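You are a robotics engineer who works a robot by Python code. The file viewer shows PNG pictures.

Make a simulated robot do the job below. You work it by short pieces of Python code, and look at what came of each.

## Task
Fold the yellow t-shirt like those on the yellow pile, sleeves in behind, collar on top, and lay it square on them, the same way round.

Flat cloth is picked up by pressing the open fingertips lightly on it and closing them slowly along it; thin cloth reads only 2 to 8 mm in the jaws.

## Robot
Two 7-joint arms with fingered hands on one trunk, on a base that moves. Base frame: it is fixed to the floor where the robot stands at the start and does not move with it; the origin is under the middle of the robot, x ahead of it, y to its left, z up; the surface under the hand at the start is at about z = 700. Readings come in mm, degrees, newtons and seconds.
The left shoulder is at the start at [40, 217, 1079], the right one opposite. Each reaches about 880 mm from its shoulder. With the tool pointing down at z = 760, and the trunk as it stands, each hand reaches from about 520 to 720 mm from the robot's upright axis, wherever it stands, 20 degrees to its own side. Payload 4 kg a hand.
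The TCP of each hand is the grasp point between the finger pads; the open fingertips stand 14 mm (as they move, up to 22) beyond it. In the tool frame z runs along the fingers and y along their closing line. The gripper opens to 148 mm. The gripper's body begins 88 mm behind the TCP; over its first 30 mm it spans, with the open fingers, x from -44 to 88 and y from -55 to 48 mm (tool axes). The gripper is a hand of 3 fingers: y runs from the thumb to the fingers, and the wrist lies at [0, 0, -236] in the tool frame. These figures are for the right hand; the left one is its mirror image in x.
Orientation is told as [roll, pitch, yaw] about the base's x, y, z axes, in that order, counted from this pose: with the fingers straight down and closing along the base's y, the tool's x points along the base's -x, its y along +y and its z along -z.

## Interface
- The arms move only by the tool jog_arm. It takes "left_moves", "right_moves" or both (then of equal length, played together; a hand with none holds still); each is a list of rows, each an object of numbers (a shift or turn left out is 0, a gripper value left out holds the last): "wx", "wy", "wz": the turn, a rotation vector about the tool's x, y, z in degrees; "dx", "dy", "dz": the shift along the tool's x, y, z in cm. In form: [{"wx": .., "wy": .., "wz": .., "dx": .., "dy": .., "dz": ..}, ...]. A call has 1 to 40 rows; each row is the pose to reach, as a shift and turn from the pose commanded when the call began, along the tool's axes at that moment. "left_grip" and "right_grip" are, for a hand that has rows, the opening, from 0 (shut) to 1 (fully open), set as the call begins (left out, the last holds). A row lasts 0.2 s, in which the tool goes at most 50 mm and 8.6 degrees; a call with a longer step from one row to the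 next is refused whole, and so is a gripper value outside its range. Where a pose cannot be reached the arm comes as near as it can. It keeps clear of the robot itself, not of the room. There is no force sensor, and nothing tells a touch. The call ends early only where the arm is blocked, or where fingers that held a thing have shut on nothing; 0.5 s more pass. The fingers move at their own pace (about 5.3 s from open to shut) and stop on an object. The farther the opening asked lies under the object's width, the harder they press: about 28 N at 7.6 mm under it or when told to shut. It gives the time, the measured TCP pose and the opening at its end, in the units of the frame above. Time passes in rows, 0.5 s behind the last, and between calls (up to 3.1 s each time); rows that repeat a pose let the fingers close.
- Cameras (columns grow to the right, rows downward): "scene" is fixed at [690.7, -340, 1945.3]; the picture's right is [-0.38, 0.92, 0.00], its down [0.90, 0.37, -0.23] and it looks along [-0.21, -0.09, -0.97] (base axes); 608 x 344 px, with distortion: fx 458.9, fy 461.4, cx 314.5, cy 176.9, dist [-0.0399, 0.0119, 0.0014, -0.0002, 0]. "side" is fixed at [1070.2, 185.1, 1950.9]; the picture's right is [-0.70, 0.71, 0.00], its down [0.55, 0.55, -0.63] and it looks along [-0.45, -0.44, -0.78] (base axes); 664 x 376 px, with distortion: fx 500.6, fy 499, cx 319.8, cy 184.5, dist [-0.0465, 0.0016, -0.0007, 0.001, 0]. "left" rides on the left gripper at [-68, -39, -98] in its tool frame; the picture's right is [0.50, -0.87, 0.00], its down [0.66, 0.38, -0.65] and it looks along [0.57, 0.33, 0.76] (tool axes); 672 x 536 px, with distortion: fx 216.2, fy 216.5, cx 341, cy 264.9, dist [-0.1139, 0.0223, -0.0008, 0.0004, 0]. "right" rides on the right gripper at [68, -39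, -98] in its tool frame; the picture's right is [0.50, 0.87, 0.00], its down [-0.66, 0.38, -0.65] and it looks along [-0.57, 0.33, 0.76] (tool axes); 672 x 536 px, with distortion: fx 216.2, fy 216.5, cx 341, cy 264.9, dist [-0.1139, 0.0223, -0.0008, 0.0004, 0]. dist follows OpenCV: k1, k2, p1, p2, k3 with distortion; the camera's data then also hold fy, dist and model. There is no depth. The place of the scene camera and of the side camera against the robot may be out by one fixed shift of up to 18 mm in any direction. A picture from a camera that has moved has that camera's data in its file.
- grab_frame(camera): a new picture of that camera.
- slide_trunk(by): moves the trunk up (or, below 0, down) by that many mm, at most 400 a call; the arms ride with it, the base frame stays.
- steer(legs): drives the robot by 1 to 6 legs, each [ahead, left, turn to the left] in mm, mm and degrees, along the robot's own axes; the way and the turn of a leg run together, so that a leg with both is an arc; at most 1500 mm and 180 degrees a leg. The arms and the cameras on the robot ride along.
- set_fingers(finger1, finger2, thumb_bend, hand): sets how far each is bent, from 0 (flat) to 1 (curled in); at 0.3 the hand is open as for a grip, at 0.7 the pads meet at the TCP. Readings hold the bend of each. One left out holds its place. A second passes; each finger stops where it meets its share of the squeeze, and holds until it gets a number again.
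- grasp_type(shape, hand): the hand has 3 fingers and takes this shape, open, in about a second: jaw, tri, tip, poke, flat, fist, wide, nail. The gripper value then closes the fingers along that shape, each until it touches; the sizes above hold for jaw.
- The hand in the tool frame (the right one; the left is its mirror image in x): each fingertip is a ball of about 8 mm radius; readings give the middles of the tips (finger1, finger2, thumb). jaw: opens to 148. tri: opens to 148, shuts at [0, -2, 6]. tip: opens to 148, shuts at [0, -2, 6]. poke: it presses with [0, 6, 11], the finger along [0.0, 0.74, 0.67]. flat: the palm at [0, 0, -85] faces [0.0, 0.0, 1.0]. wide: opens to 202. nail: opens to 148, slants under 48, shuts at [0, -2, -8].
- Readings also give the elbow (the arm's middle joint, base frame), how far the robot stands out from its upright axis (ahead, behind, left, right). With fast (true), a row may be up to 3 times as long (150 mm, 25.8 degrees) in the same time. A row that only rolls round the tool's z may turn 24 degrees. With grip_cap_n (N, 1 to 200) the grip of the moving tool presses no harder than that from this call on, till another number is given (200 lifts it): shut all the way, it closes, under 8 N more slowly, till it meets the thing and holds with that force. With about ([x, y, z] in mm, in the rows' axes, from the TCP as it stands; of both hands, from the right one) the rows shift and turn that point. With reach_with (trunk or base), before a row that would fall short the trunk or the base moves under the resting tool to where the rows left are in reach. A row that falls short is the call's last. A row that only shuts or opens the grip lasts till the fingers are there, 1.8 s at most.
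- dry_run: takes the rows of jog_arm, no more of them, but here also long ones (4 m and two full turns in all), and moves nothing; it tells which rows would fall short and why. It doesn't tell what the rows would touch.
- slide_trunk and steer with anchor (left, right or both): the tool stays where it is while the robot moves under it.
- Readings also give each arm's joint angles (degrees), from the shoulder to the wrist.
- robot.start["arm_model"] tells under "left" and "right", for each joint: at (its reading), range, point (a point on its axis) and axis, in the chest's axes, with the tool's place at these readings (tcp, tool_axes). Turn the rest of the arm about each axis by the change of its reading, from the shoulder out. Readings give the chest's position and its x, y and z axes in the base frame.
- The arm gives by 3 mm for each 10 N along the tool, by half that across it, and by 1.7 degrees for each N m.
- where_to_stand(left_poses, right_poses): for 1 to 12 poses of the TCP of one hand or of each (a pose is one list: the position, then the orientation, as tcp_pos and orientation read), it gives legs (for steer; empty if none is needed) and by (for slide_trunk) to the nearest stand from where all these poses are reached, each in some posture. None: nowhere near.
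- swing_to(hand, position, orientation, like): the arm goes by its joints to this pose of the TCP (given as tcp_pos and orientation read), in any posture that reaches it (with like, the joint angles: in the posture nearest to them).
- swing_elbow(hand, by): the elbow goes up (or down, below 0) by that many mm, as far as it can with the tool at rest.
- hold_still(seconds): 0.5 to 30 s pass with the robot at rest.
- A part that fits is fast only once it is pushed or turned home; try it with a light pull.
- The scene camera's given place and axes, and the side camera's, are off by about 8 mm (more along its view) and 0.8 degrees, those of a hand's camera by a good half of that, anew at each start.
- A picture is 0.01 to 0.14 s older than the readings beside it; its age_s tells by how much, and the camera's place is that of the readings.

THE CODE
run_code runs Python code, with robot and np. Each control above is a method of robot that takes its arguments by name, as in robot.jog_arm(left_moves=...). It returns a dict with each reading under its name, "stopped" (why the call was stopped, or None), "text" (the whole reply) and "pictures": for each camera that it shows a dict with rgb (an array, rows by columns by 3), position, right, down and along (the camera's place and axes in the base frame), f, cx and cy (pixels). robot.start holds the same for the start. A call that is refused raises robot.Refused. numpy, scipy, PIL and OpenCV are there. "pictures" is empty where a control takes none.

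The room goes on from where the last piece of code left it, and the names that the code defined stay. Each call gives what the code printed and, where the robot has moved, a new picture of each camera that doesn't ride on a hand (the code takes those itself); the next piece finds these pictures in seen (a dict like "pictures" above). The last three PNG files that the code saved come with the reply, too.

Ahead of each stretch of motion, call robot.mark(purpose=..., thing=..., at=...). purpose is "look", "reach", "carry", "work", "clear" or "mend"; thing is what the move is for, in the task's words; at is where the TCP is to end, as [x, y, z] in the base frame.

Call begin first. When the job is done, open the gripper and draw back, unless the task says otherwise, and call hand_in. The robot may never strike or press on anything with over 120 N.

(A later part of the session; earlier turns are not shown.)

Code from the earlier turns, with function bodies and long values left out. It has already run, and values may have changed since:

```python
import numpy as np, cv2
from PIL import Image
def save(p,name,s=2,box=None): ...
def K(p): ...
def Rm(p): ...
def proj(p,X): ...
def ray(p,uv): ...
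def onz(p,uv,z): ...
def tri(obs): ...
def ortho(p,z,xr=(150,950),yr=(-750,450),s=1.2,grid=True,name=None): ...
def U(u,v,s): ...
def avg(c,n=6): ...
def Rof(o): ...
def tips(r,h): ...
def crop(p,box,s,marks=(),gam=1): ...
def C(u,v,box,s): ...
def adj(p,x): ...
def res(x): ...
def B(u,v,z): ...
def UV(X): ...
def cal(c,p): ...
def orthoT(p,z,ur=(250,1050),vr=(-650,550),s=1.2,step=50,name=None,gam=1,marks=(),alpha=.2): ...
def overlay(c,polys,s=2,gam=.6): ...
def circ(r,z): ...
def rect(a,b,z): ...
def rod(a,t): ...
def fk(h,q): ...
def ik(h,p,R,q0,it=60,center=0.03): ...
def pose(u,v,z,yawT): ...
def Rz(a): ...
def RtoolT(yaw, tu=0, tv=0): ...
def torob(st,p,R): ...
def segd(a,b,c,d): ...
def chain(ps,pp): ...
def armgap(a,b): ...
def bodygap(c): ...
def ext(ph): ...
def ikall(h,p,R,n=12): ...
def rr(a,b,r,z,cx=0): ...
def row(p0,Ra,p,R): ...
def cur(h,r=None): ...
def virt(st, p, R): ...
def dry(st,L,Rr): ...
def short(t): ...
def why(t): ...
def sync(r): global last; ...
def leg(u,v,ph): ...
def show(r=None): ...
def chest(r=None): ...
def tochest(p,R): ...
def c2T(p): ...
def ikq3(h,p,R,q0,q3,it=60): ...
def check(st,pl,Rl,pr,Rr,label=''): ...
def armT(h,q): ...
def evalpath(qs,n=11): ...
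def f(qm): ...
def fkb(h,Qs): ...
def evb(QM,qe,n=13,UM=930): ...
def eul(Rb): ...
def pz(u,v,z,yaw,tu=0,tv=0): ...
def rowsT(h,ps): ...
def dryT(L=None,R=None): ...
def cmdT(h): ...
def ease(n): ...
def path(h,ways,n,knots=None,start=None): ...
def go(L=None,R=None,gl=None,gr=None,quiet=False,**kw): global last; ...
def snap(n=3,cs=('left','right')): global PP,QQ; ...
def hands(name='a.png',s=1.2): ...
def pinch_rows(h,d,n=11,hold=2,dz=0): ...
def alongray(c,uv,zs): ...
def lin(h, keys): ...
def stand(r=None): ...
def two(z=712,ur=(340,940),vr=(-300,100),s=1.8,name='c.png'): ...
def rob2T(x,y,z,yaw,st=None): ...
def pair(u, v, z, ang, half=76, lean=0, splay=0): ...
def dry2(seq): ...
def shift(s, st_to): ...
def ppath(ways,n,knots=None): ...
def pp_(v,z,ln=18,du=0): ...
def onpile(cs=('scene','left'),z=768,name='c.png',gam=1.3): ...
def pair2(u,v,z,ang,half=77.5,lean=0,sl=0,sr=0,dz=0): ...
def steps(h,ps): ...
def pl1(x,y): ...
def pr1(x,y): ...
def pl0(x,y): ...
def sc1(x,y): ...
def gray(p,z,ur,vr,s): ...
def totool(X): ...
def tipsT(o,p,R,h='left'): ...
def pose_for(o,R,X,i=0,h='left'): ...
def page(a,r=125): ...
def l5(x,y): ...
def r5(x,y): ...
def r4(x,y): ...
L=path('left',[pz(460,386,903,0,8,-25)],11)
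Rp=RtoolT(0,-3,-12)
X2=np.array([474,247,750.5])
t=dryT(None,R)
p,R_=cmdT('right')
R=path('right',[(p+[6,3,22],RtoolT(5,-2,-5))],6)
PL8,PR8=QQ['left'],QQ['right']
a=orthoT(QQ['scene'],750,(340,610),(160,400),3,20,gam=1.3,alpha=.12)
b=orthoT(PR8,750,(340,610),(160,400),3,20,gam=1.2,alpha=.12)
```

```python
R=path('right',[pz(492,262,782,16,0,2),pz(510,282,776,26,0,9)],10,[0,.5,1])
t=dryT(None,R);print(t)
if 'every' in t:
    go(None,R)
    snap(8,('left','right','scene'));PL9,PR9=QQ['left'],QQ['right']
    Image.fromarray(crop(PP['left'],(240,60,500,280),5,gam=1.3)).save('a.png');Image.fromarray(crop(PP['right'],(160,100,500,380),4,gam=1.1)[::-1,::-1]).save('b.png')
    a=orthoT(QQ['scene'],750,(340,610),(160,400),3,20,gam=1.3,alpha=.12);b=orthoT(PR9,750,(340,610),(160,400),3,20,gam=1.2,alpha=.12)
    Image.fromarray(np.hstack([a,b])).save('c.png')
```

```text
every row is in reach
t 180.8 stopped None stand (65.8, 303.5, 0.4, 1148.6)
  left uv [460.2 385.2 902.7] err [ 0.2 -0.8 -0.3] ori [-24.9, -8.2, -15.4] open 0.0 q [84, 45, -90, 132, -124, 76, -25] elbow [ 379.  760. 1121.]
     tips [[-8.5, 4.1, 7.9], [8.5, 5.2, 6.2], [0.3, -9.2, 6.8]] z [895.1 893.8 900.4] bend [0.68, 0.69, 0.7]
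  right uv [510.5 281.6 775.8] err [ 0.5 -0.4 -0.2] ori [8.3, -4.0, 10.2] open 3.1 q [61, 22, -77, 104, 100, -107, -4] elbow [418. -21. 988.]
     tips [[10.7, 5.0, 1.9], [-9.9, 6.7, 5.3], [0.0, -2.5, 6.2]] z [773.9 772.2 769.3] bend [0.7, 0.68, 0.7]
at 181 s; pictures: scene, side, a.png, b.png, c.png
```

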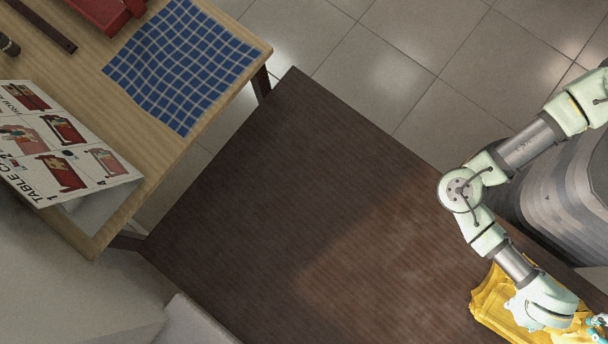

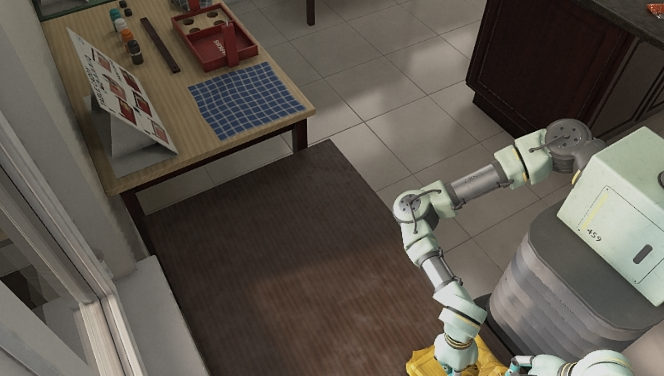

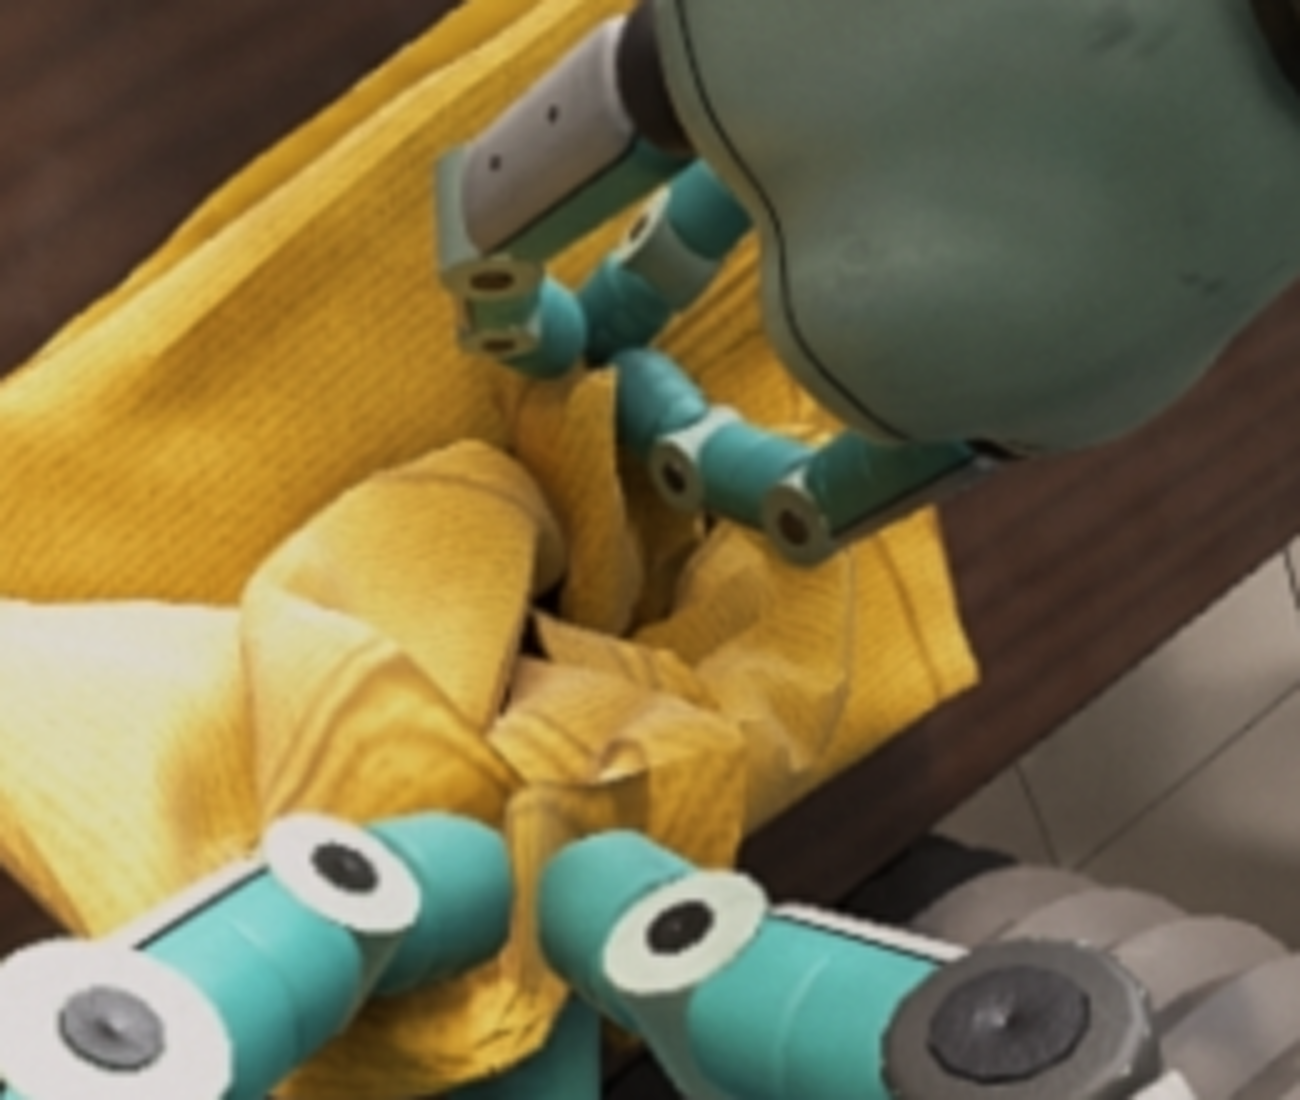

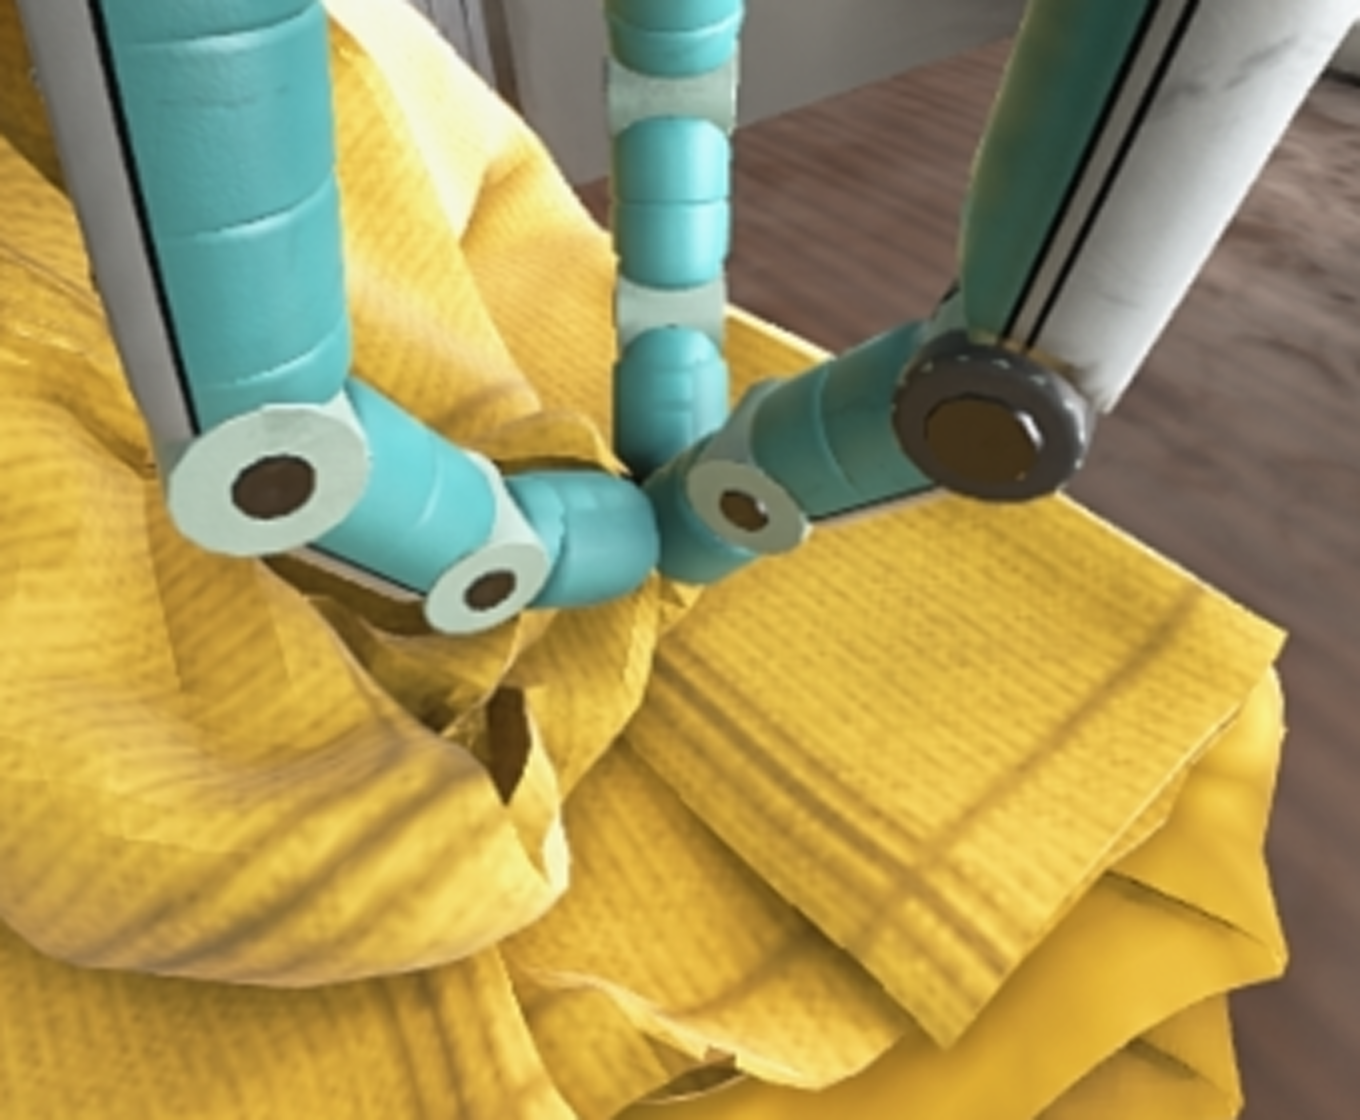

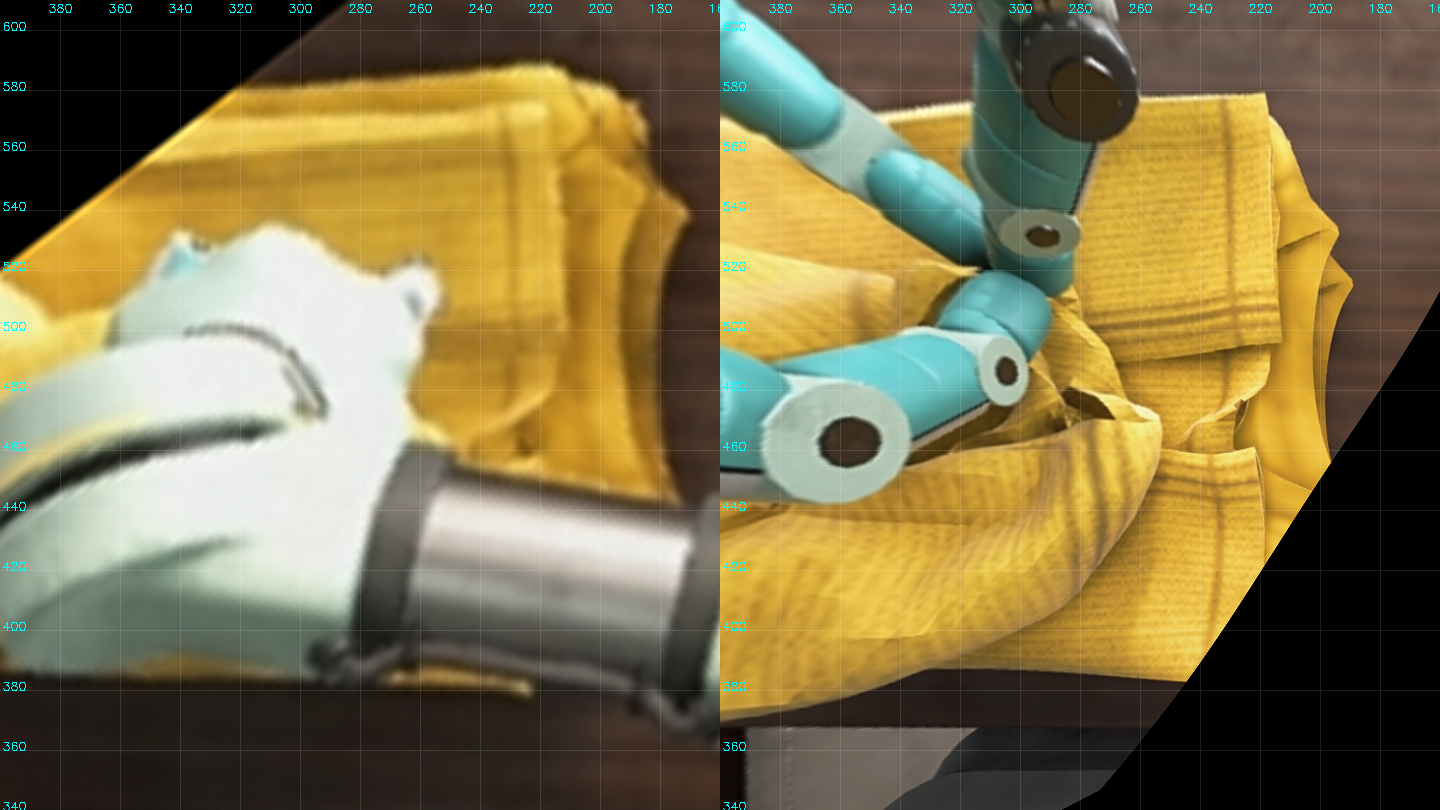

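```python
R=lin('right',[(7,pz(527,288,771,26,0,8)),(9,pz(530,286,778,26,0,9)),(14,pz(510,235,812,38,0,14)),(20,pz(470,160,822,55,0,20))])
t=dryT(None,R);print(t,steps('right',R))
if 'every' in t:
    robot.mark(purpose='clear',thing="near sleeve of the yellow t-shirt",at=B(470,160,822).tolist())
    go(None,R,gr=50/148)
    snap(8,('left','right','scene'));PL10,PR10,SC10=QQ['left'],QQ['right'],QQ['scene']
    Image.fromarray(crop(PP['left'],(200,50,470,290),5,gam=1.3)).save('a.png');Image.fromarray(crop(PP['right'],(190,160,460,390),5,gam=1.1)[::-1,::-1]).save('b.png')
    a=orthoT(QQ['scene'],755,(340,610),(160,440),2.7,20,gam=1.3,alpha=.12);b=orthoT(PL10,755,(340,610),(160,440),2.7,20,gam=1.3,alpha=.12)
    Image.fromarray(np.hstack([a,b])).save('c.png')
```

```text
every row is in reach (np.float64(15.8), np.float64(3.0))
t 185.9 stopped None stand (65.4, 302.6, 0.4, 1148.2)
  left uv [460.2 384.5 902.8] err [ 0.2 -1.5 -0.2] ori [-24.9, -8.2, -15.4] open 0.0 q [84, 45, -90, 132, -124, 76, -25] elbow [ 380.  759. 1121.]
     tips [[-8.5, 4.1, 7.9], [8.5, 5.2, 6.2], [0.3, -9.2, 6.8]] z [895.2 893.9 900.5] bend [0.68, 0.69, 0.7]
  right uv [470.7 159.5 821.9] err [ 0.7 -0.5 -0.1] ori [11.7, -16.3, 37.9] open 51.2 q [52, 47, -61, 122, 108, -101, -47] elbow [ 331. -160.  996.]
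     tips [[29.5, 17.2, 6.8], [-29.0, 16.0, 6.0], [-0.3, -32.5, 5.6]] z [810.6 827.5 810.4] bend [0.56, 0.56, 0.56]
at 186 s; pictures: scene, side, a.png, b.png, c.png
```

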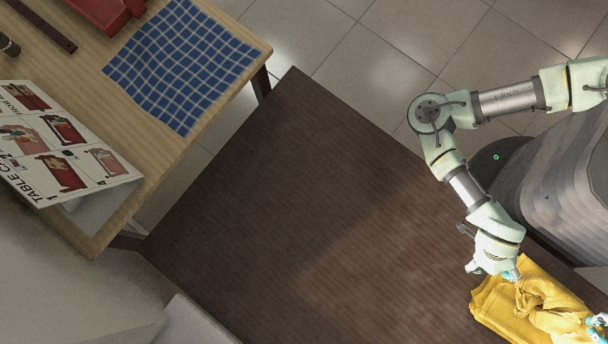

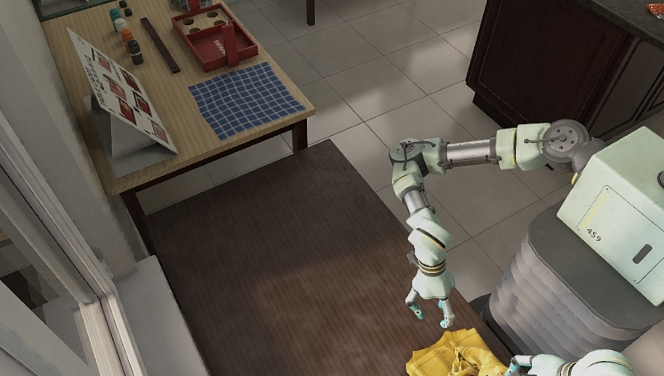

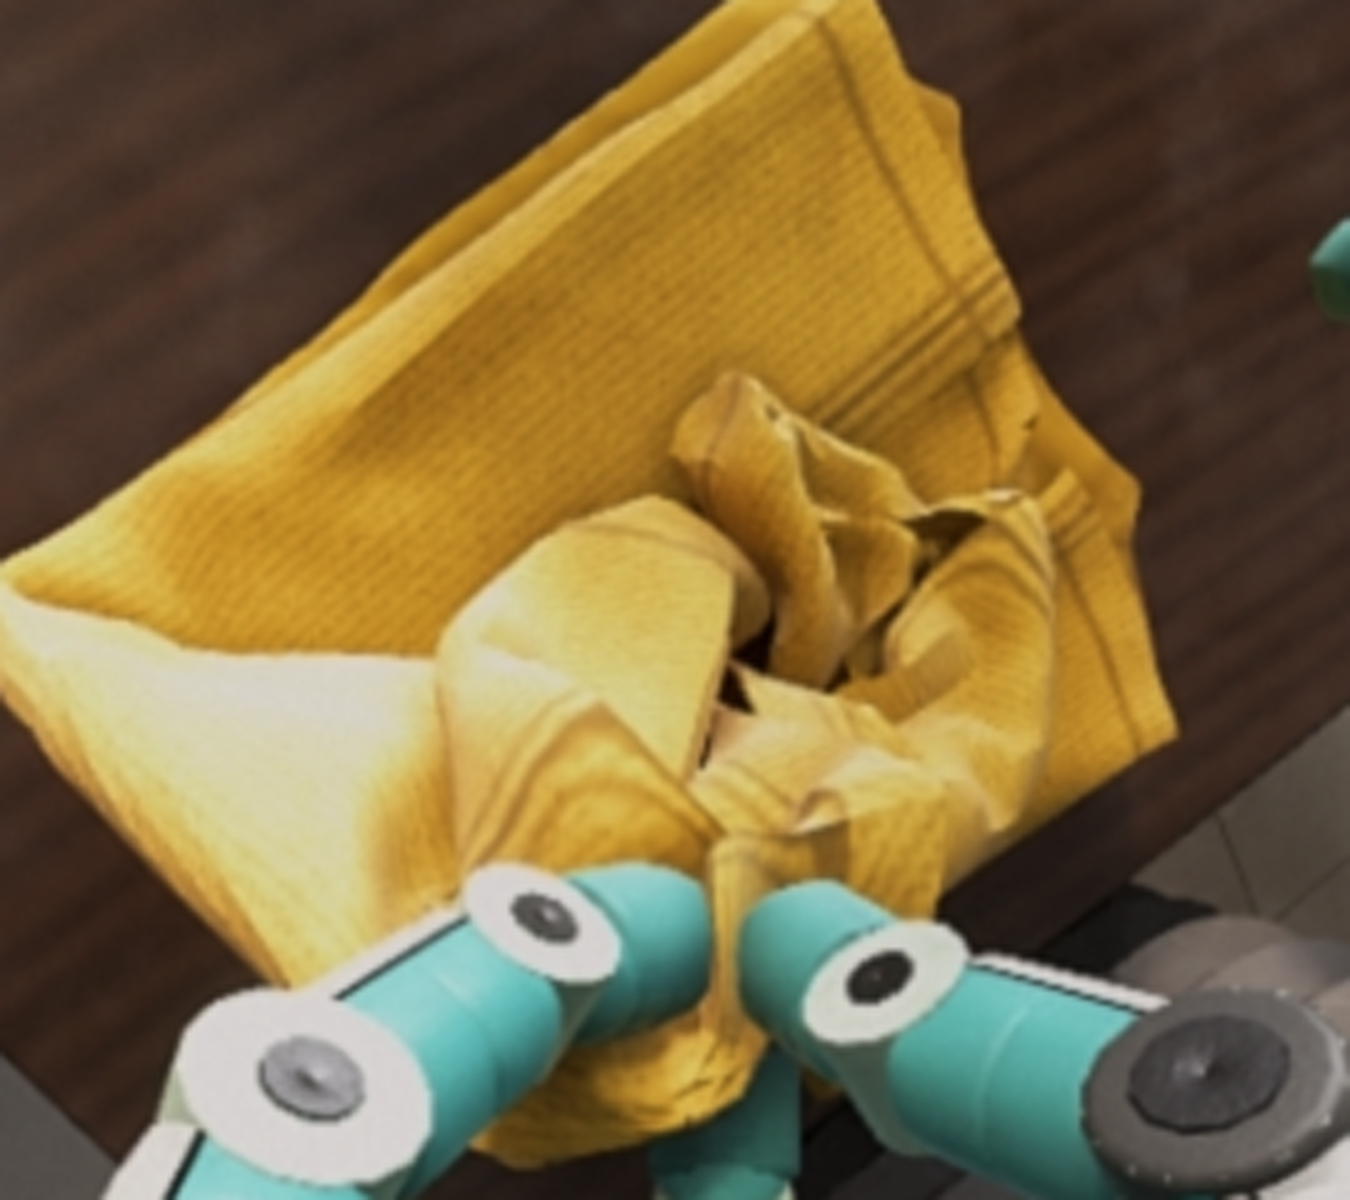

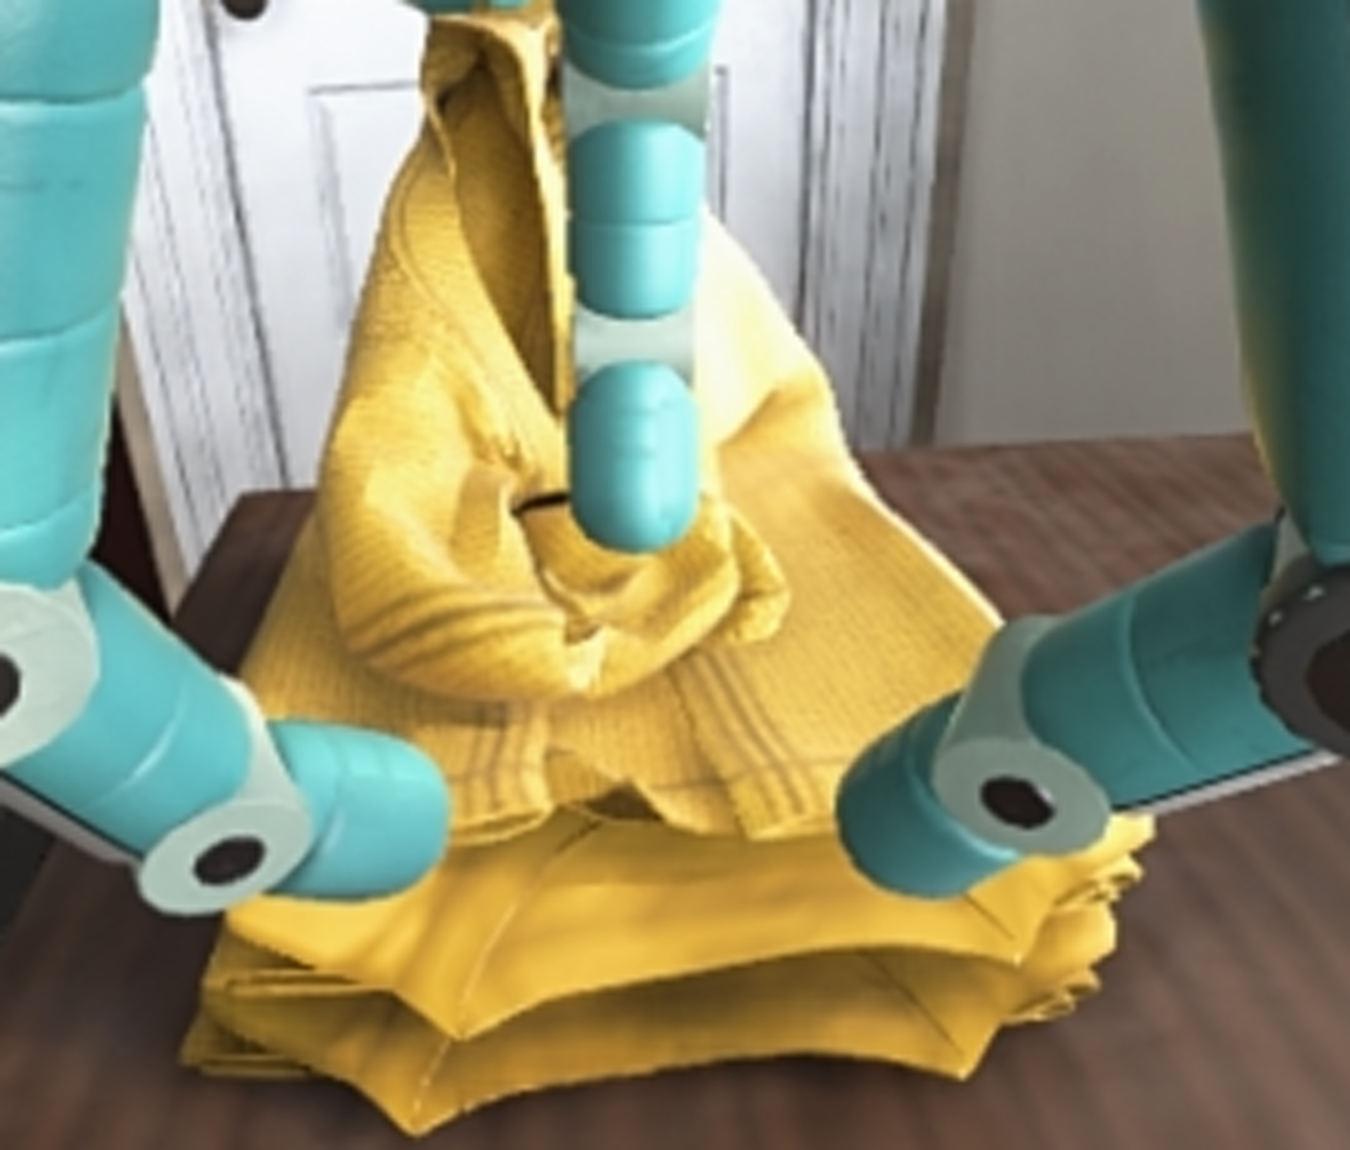

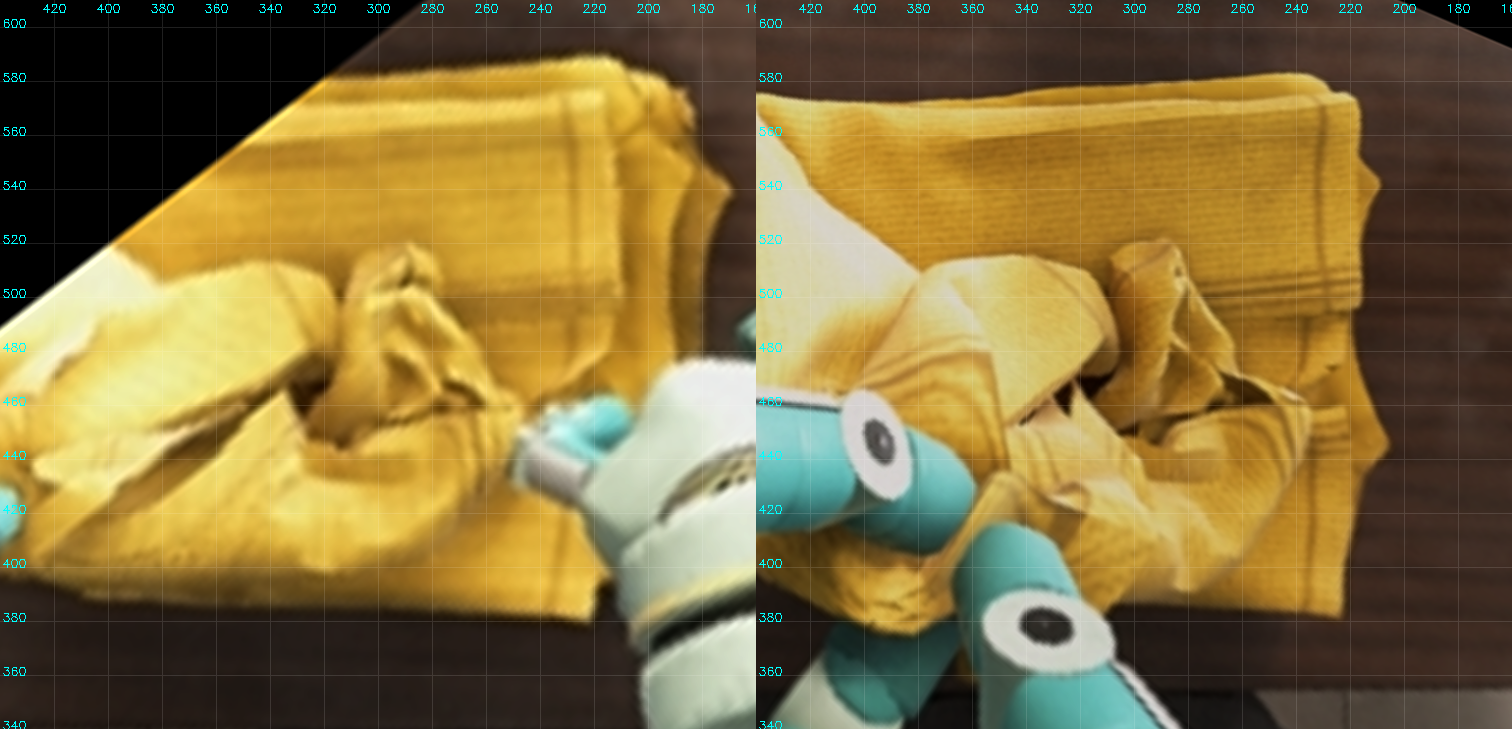

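```python
L=path('left',[pz(480,332,892,0,2,-22),pz(508,283,850,0,-6,-19)],13,[0,.48,1])
t=dryT(L);print(t)
if 'every' in t:
    robot.mark(purpose='mend',thing="yellow t-shirt's collar half: lay it back on top",at=B(565,240,772).tolist())
    go(L)
    snap(8,('left','right','scene'));PL11,PR11,SC11=QQ['left'],QQ['right'],QQ['scene']
    Image.fromarray(crop(PP['left'],(130,50,470,350),4,gam=1.3)).save('a.png');Image.fromarray(crop(PP['right'],(190,160,460,390),5,gam=1.1)[::-1,::-1]).save('b.png')
    Image.fromarray(crop(PP['scene'],(455,235,605,344),8,gam=1.2)).save('c.png')
```

```text
every row is in reach
t 189.7 stopped None stand (65.9, 301.9, 0.4, 1148.2)
  left uv [508.4 282.  850.1] err [ 0.4 -1.   0.1] ori [-19.0, 5.8, -15.6] open 0.0 q [82, 21, -93, 102, -113, 81, -34] elbow [ 451.  627. 1098.]
     tips [[-8.5, 4.1, 7.9], [8.5, 5.2, 6.2], [0.3, -9.2, 6.8]] z [840.5 843.4 846.7] bend [0.68, 0.69, 0.7]
  right uv [470.8 159.  821.7] err [ 0.8 -1.  -0.3] ori [11.8, -16.3, 37.9] open 51.2 q [52, 47, -61, 122, 108, -101, -47] elbow [ 331. -161.  996.]
     tips [[29.5, 17.2, 6.8], [-29.0, 16.0, 6.0], [-0.3, -32.5, 5.6]] z [810.4 827.3 810.1] bend [0.56, 0.56, 0.56]
at 190 s; pictures: scene, side, a.png, b.png, c.png
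```

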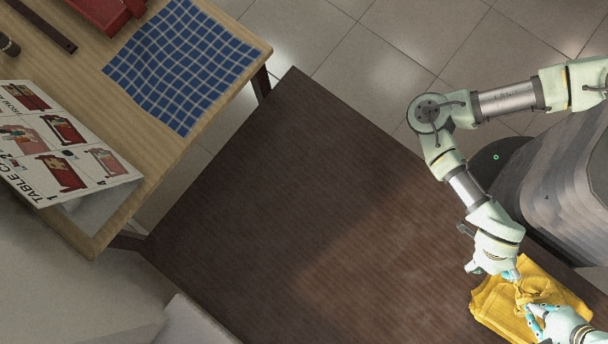

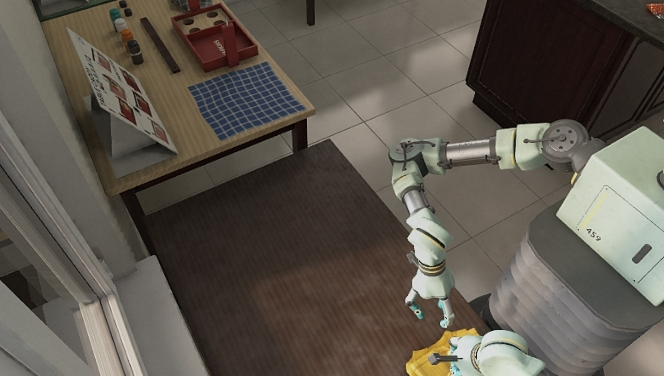

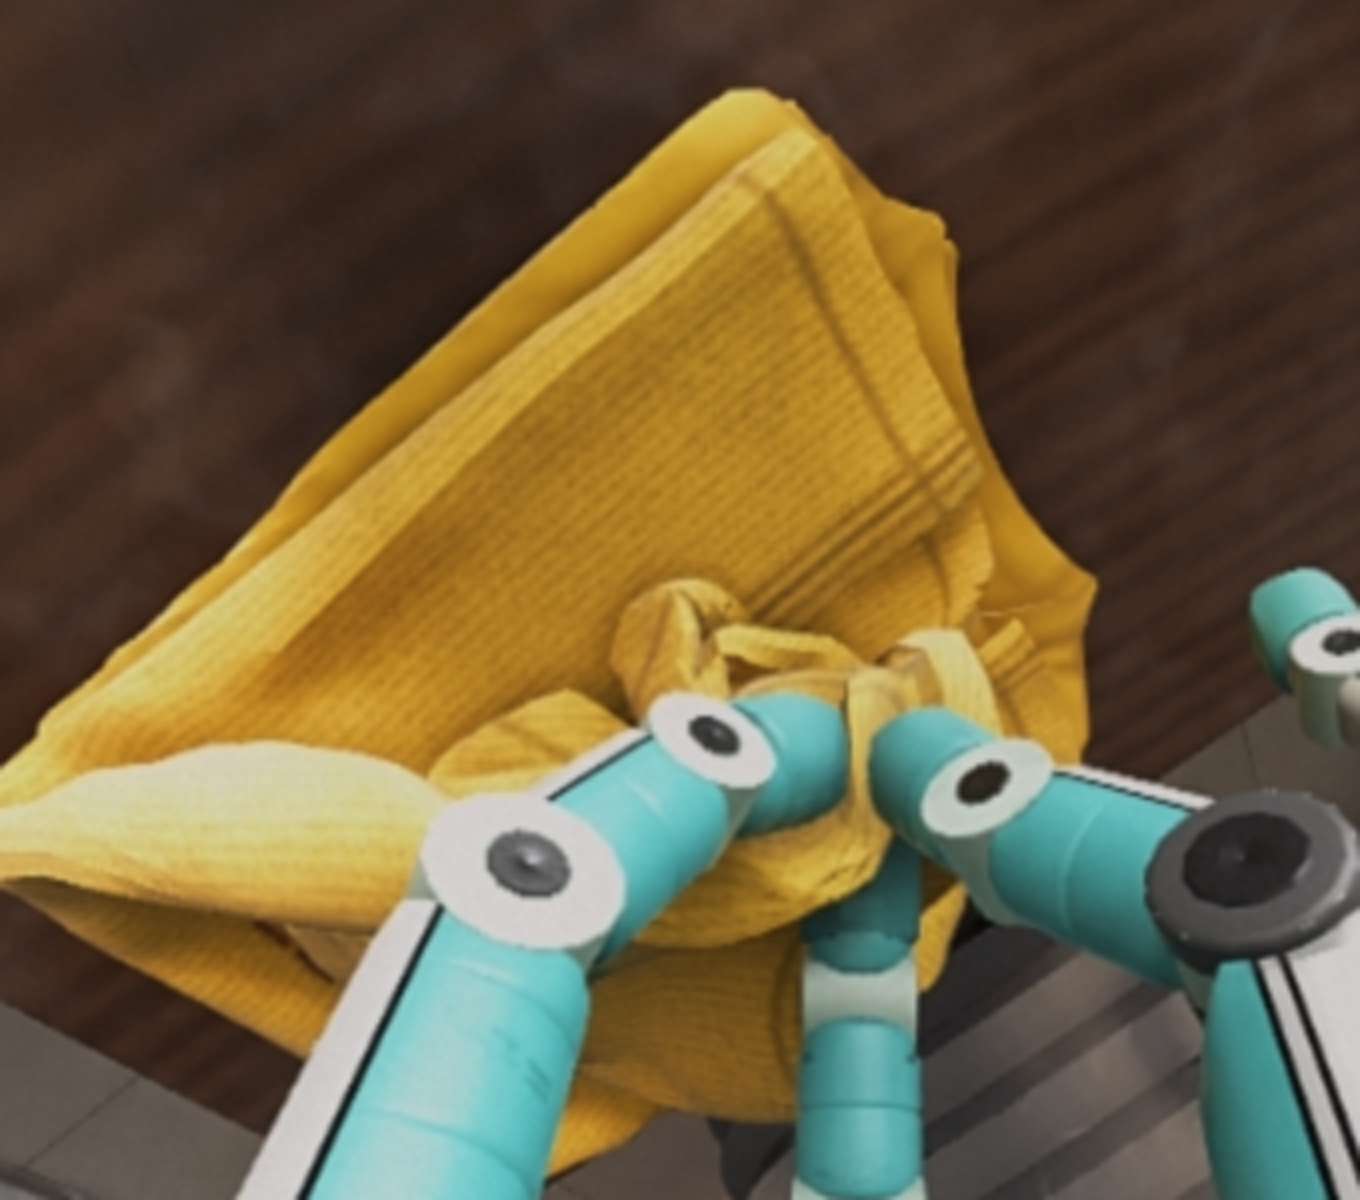

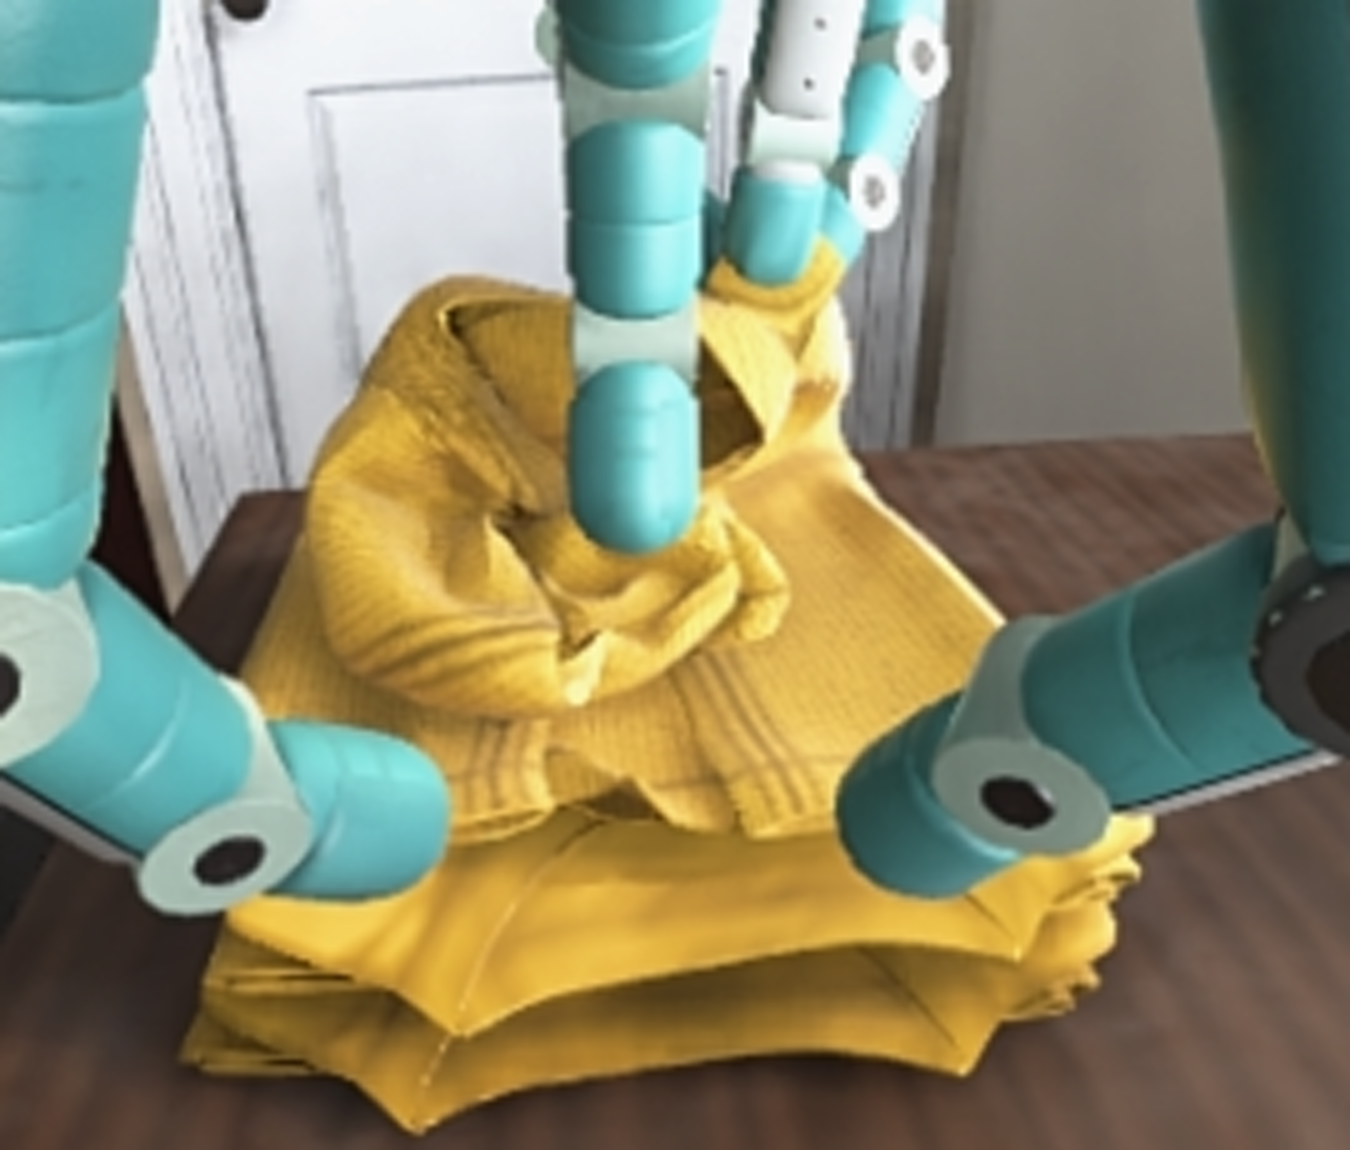

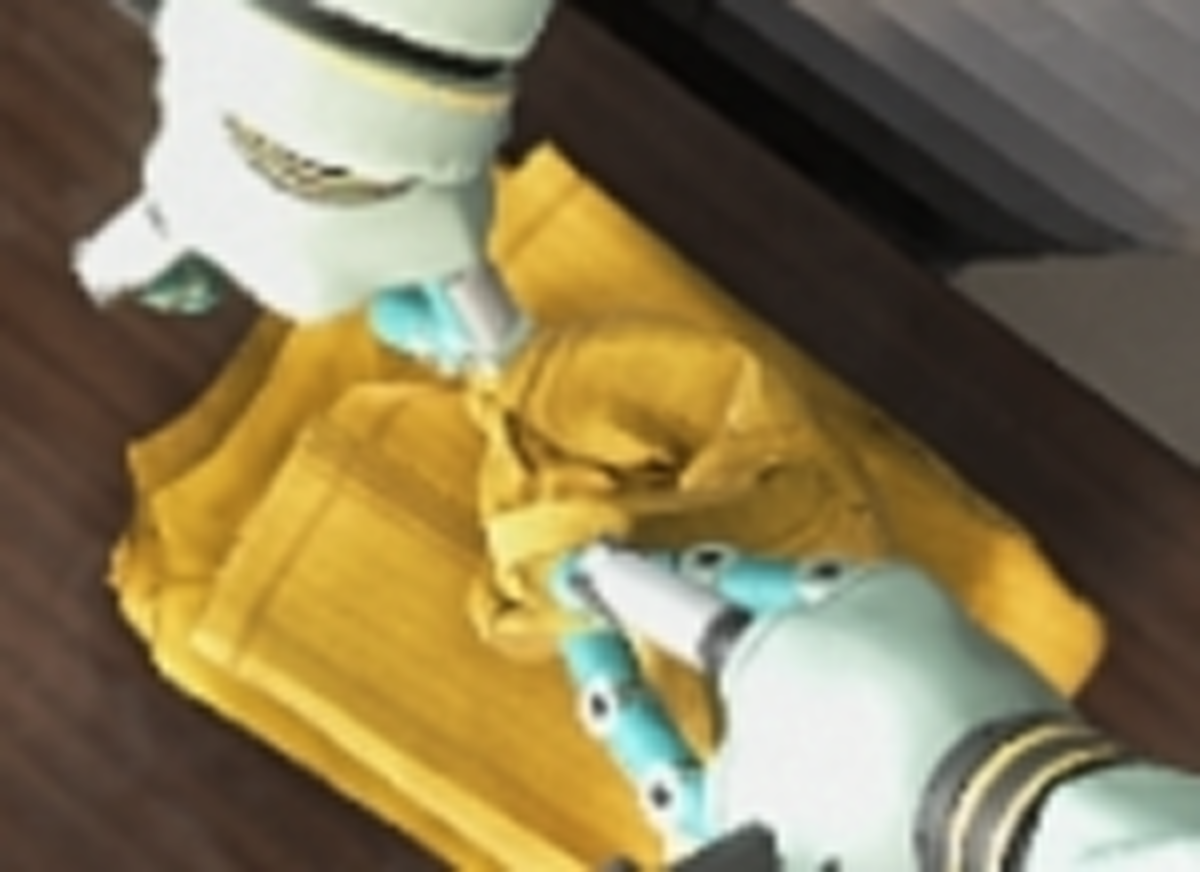

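```python
snap(16,('scene','side','right'));SC11=QQ['scene'];SD11=QQ['side'];PR11=QQ['right']
a=orthoT(SC11,790,(370,560),(220,420),4,20,gam=1.4,alpha=.1)
Image.fromarray(a).save('a.png')
Image.fromarray(crop(PP['right'],(290,245,410,345),10,gam=1.5)[::-1,::-1]).save('b.png')
def r11(x,y): return (PR11,(190+(1349-x+.5)/5-.5,160+(1149-y+.5)/5-.5))
def s11(x,y): return (SC11,(455+(x+.5)/8-.5,235+(y+.5)/8-.5))
for k,o in {'crevice':[r11(497,520),s11(683,487)],'tube top':[r11(350,430),s11(745,350)],'old fold':[r11(580,700),s11(475,395)],'bunch':[r11(785,600),s11(480,620)],'far collar tip':[r11(765,435),s11(495,530)],'rib top':[r11(450,280),s11(870,515)]}.items():
    X,e=tri(o);print(k,UV(X).round(),e)
```

```text
crevice [450. 305. 777.] [1.1, 1.1]
tube top [417. 286. 810.] [4.3, 4.3]
old fold [465. 243. 763.] [2.7, 2.7]
bunch [518. 282. 762.] [1.4, 1.4]
far collar tip [505. 252. 814.] [1.3, 1.3]
rib top [440. 331. 832.] [3.6, 3.6]
at 190 s; pictures: a.png, b.png
```

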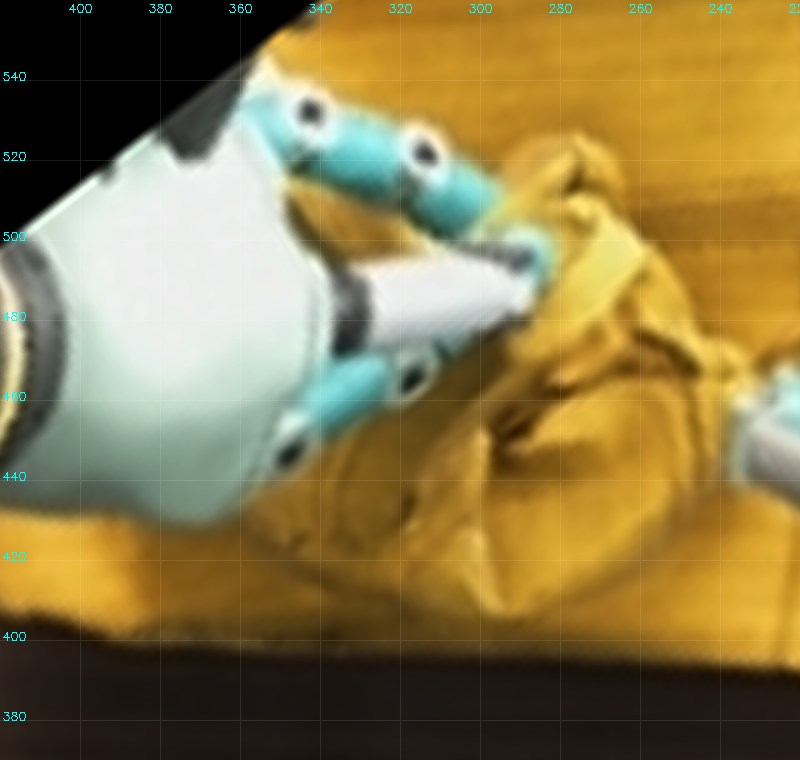

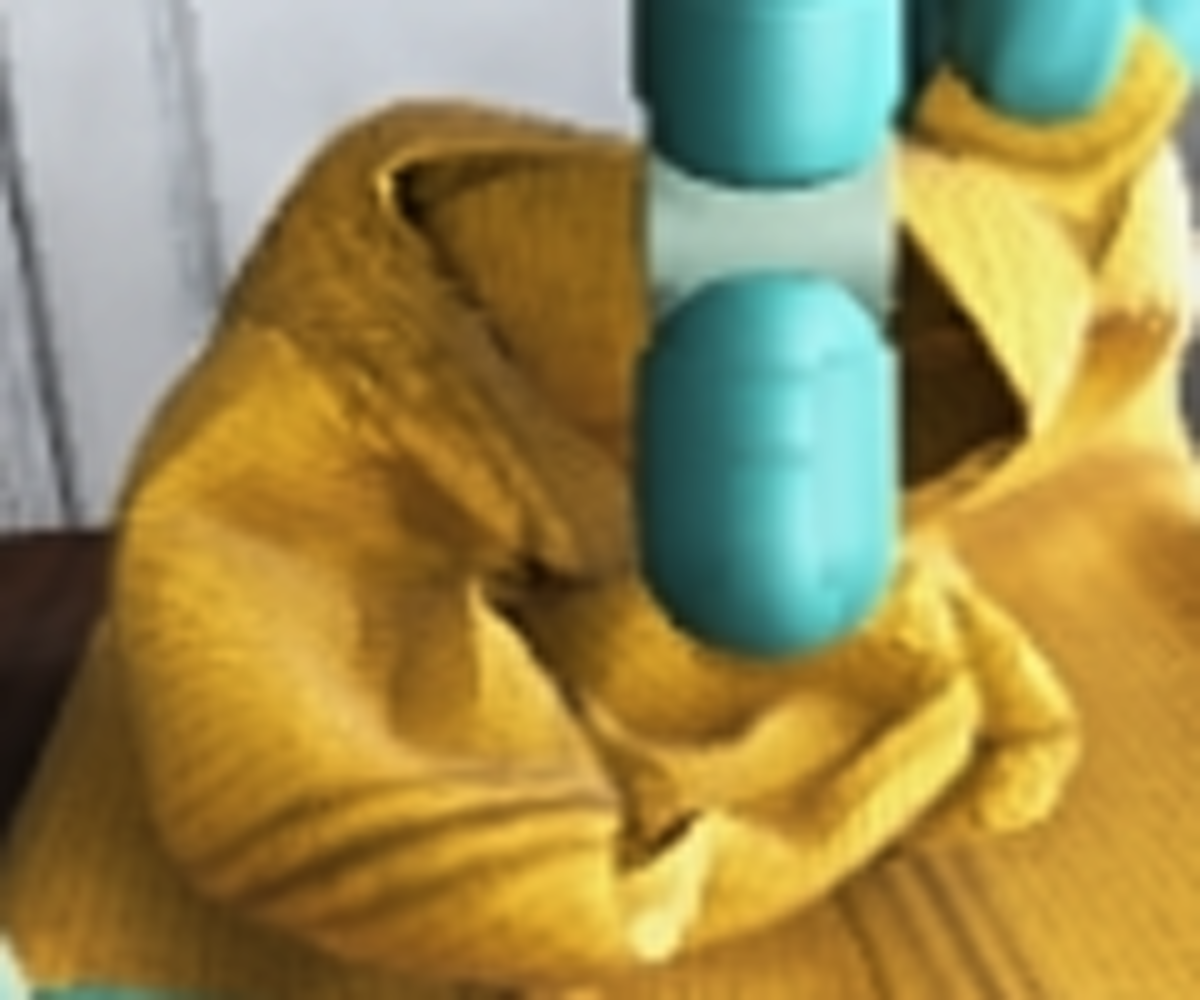

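```python
L=path('left',[pz(538,262,835,0,-10,-18),pz(563,246,808,0,-14,-16)],12,[0,.5,1])
R=path('right',[pz(445,200,848,58,6,23),pz(425,255,858,60,10,25)],12,[0,.5,1])
t=dryT(L,R);print(t)
if 'every' in t:
    robot.mark(purpose='mend',thing="yellow t-shirt's collar: reach for its near end",at=B(450,305,790).tolist())
    go(L,R,gr=60/148)
    snap(8,('left','right','scene'));PL12,PR12,SC12=QQ['left'],QQ['right'],QQ['scene']
    Image.fromarray(crop(PP['left'],(160,100,500,400),4,gam=1.3)).save('a.png');Image.fromarray(crop(PP['right'],(190,110,460,340),5,gam=1.3)[::-1,::-1]).save('b.png')
    Image.fromarray(crop(PP['scene'],(455,235,605,344),8,gam=1.2)).save('c.png')
```

```text
every row is in reach
t 192.7 stopped None stand (66.0, 301.9, 0.4, 1149.3)
  left uv [563.2 245.5 807.4] err [ 0.2 -0.5 -0.6] ori [-16.1, 13.7, -15.4] open 0.0 q [80, 8, -95, 70, -103, 86, -55] elbow [ 463.  542. 1081.]
     tips [[-8.5, 4.1, 7.9], [8.5, 5.2, 6.2], [0.3, -9.2, 6.8]] z [796.9 802.2 803.6] bend [0.68, 0.69, 0.7]
  right uv [425.6 254.4 857.2] err [ 0.6 -0.6 -0.8] ori [4.0, -26.4, 45.9] open 60.5 q [54, 37, -65, 138, 94, -105, -29] elbow [ 365. -107.  976.]
     tips [[33.4, 18.1, 6.1], [-33.0, 19.5, 6.5], [0.3, -38.5, 6.0]] z [838.  867.3 849.3] bend [0.54, 0.54, 0.54]
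at 193 s; pictures: scene, side, a.png, b.png, c.png
```

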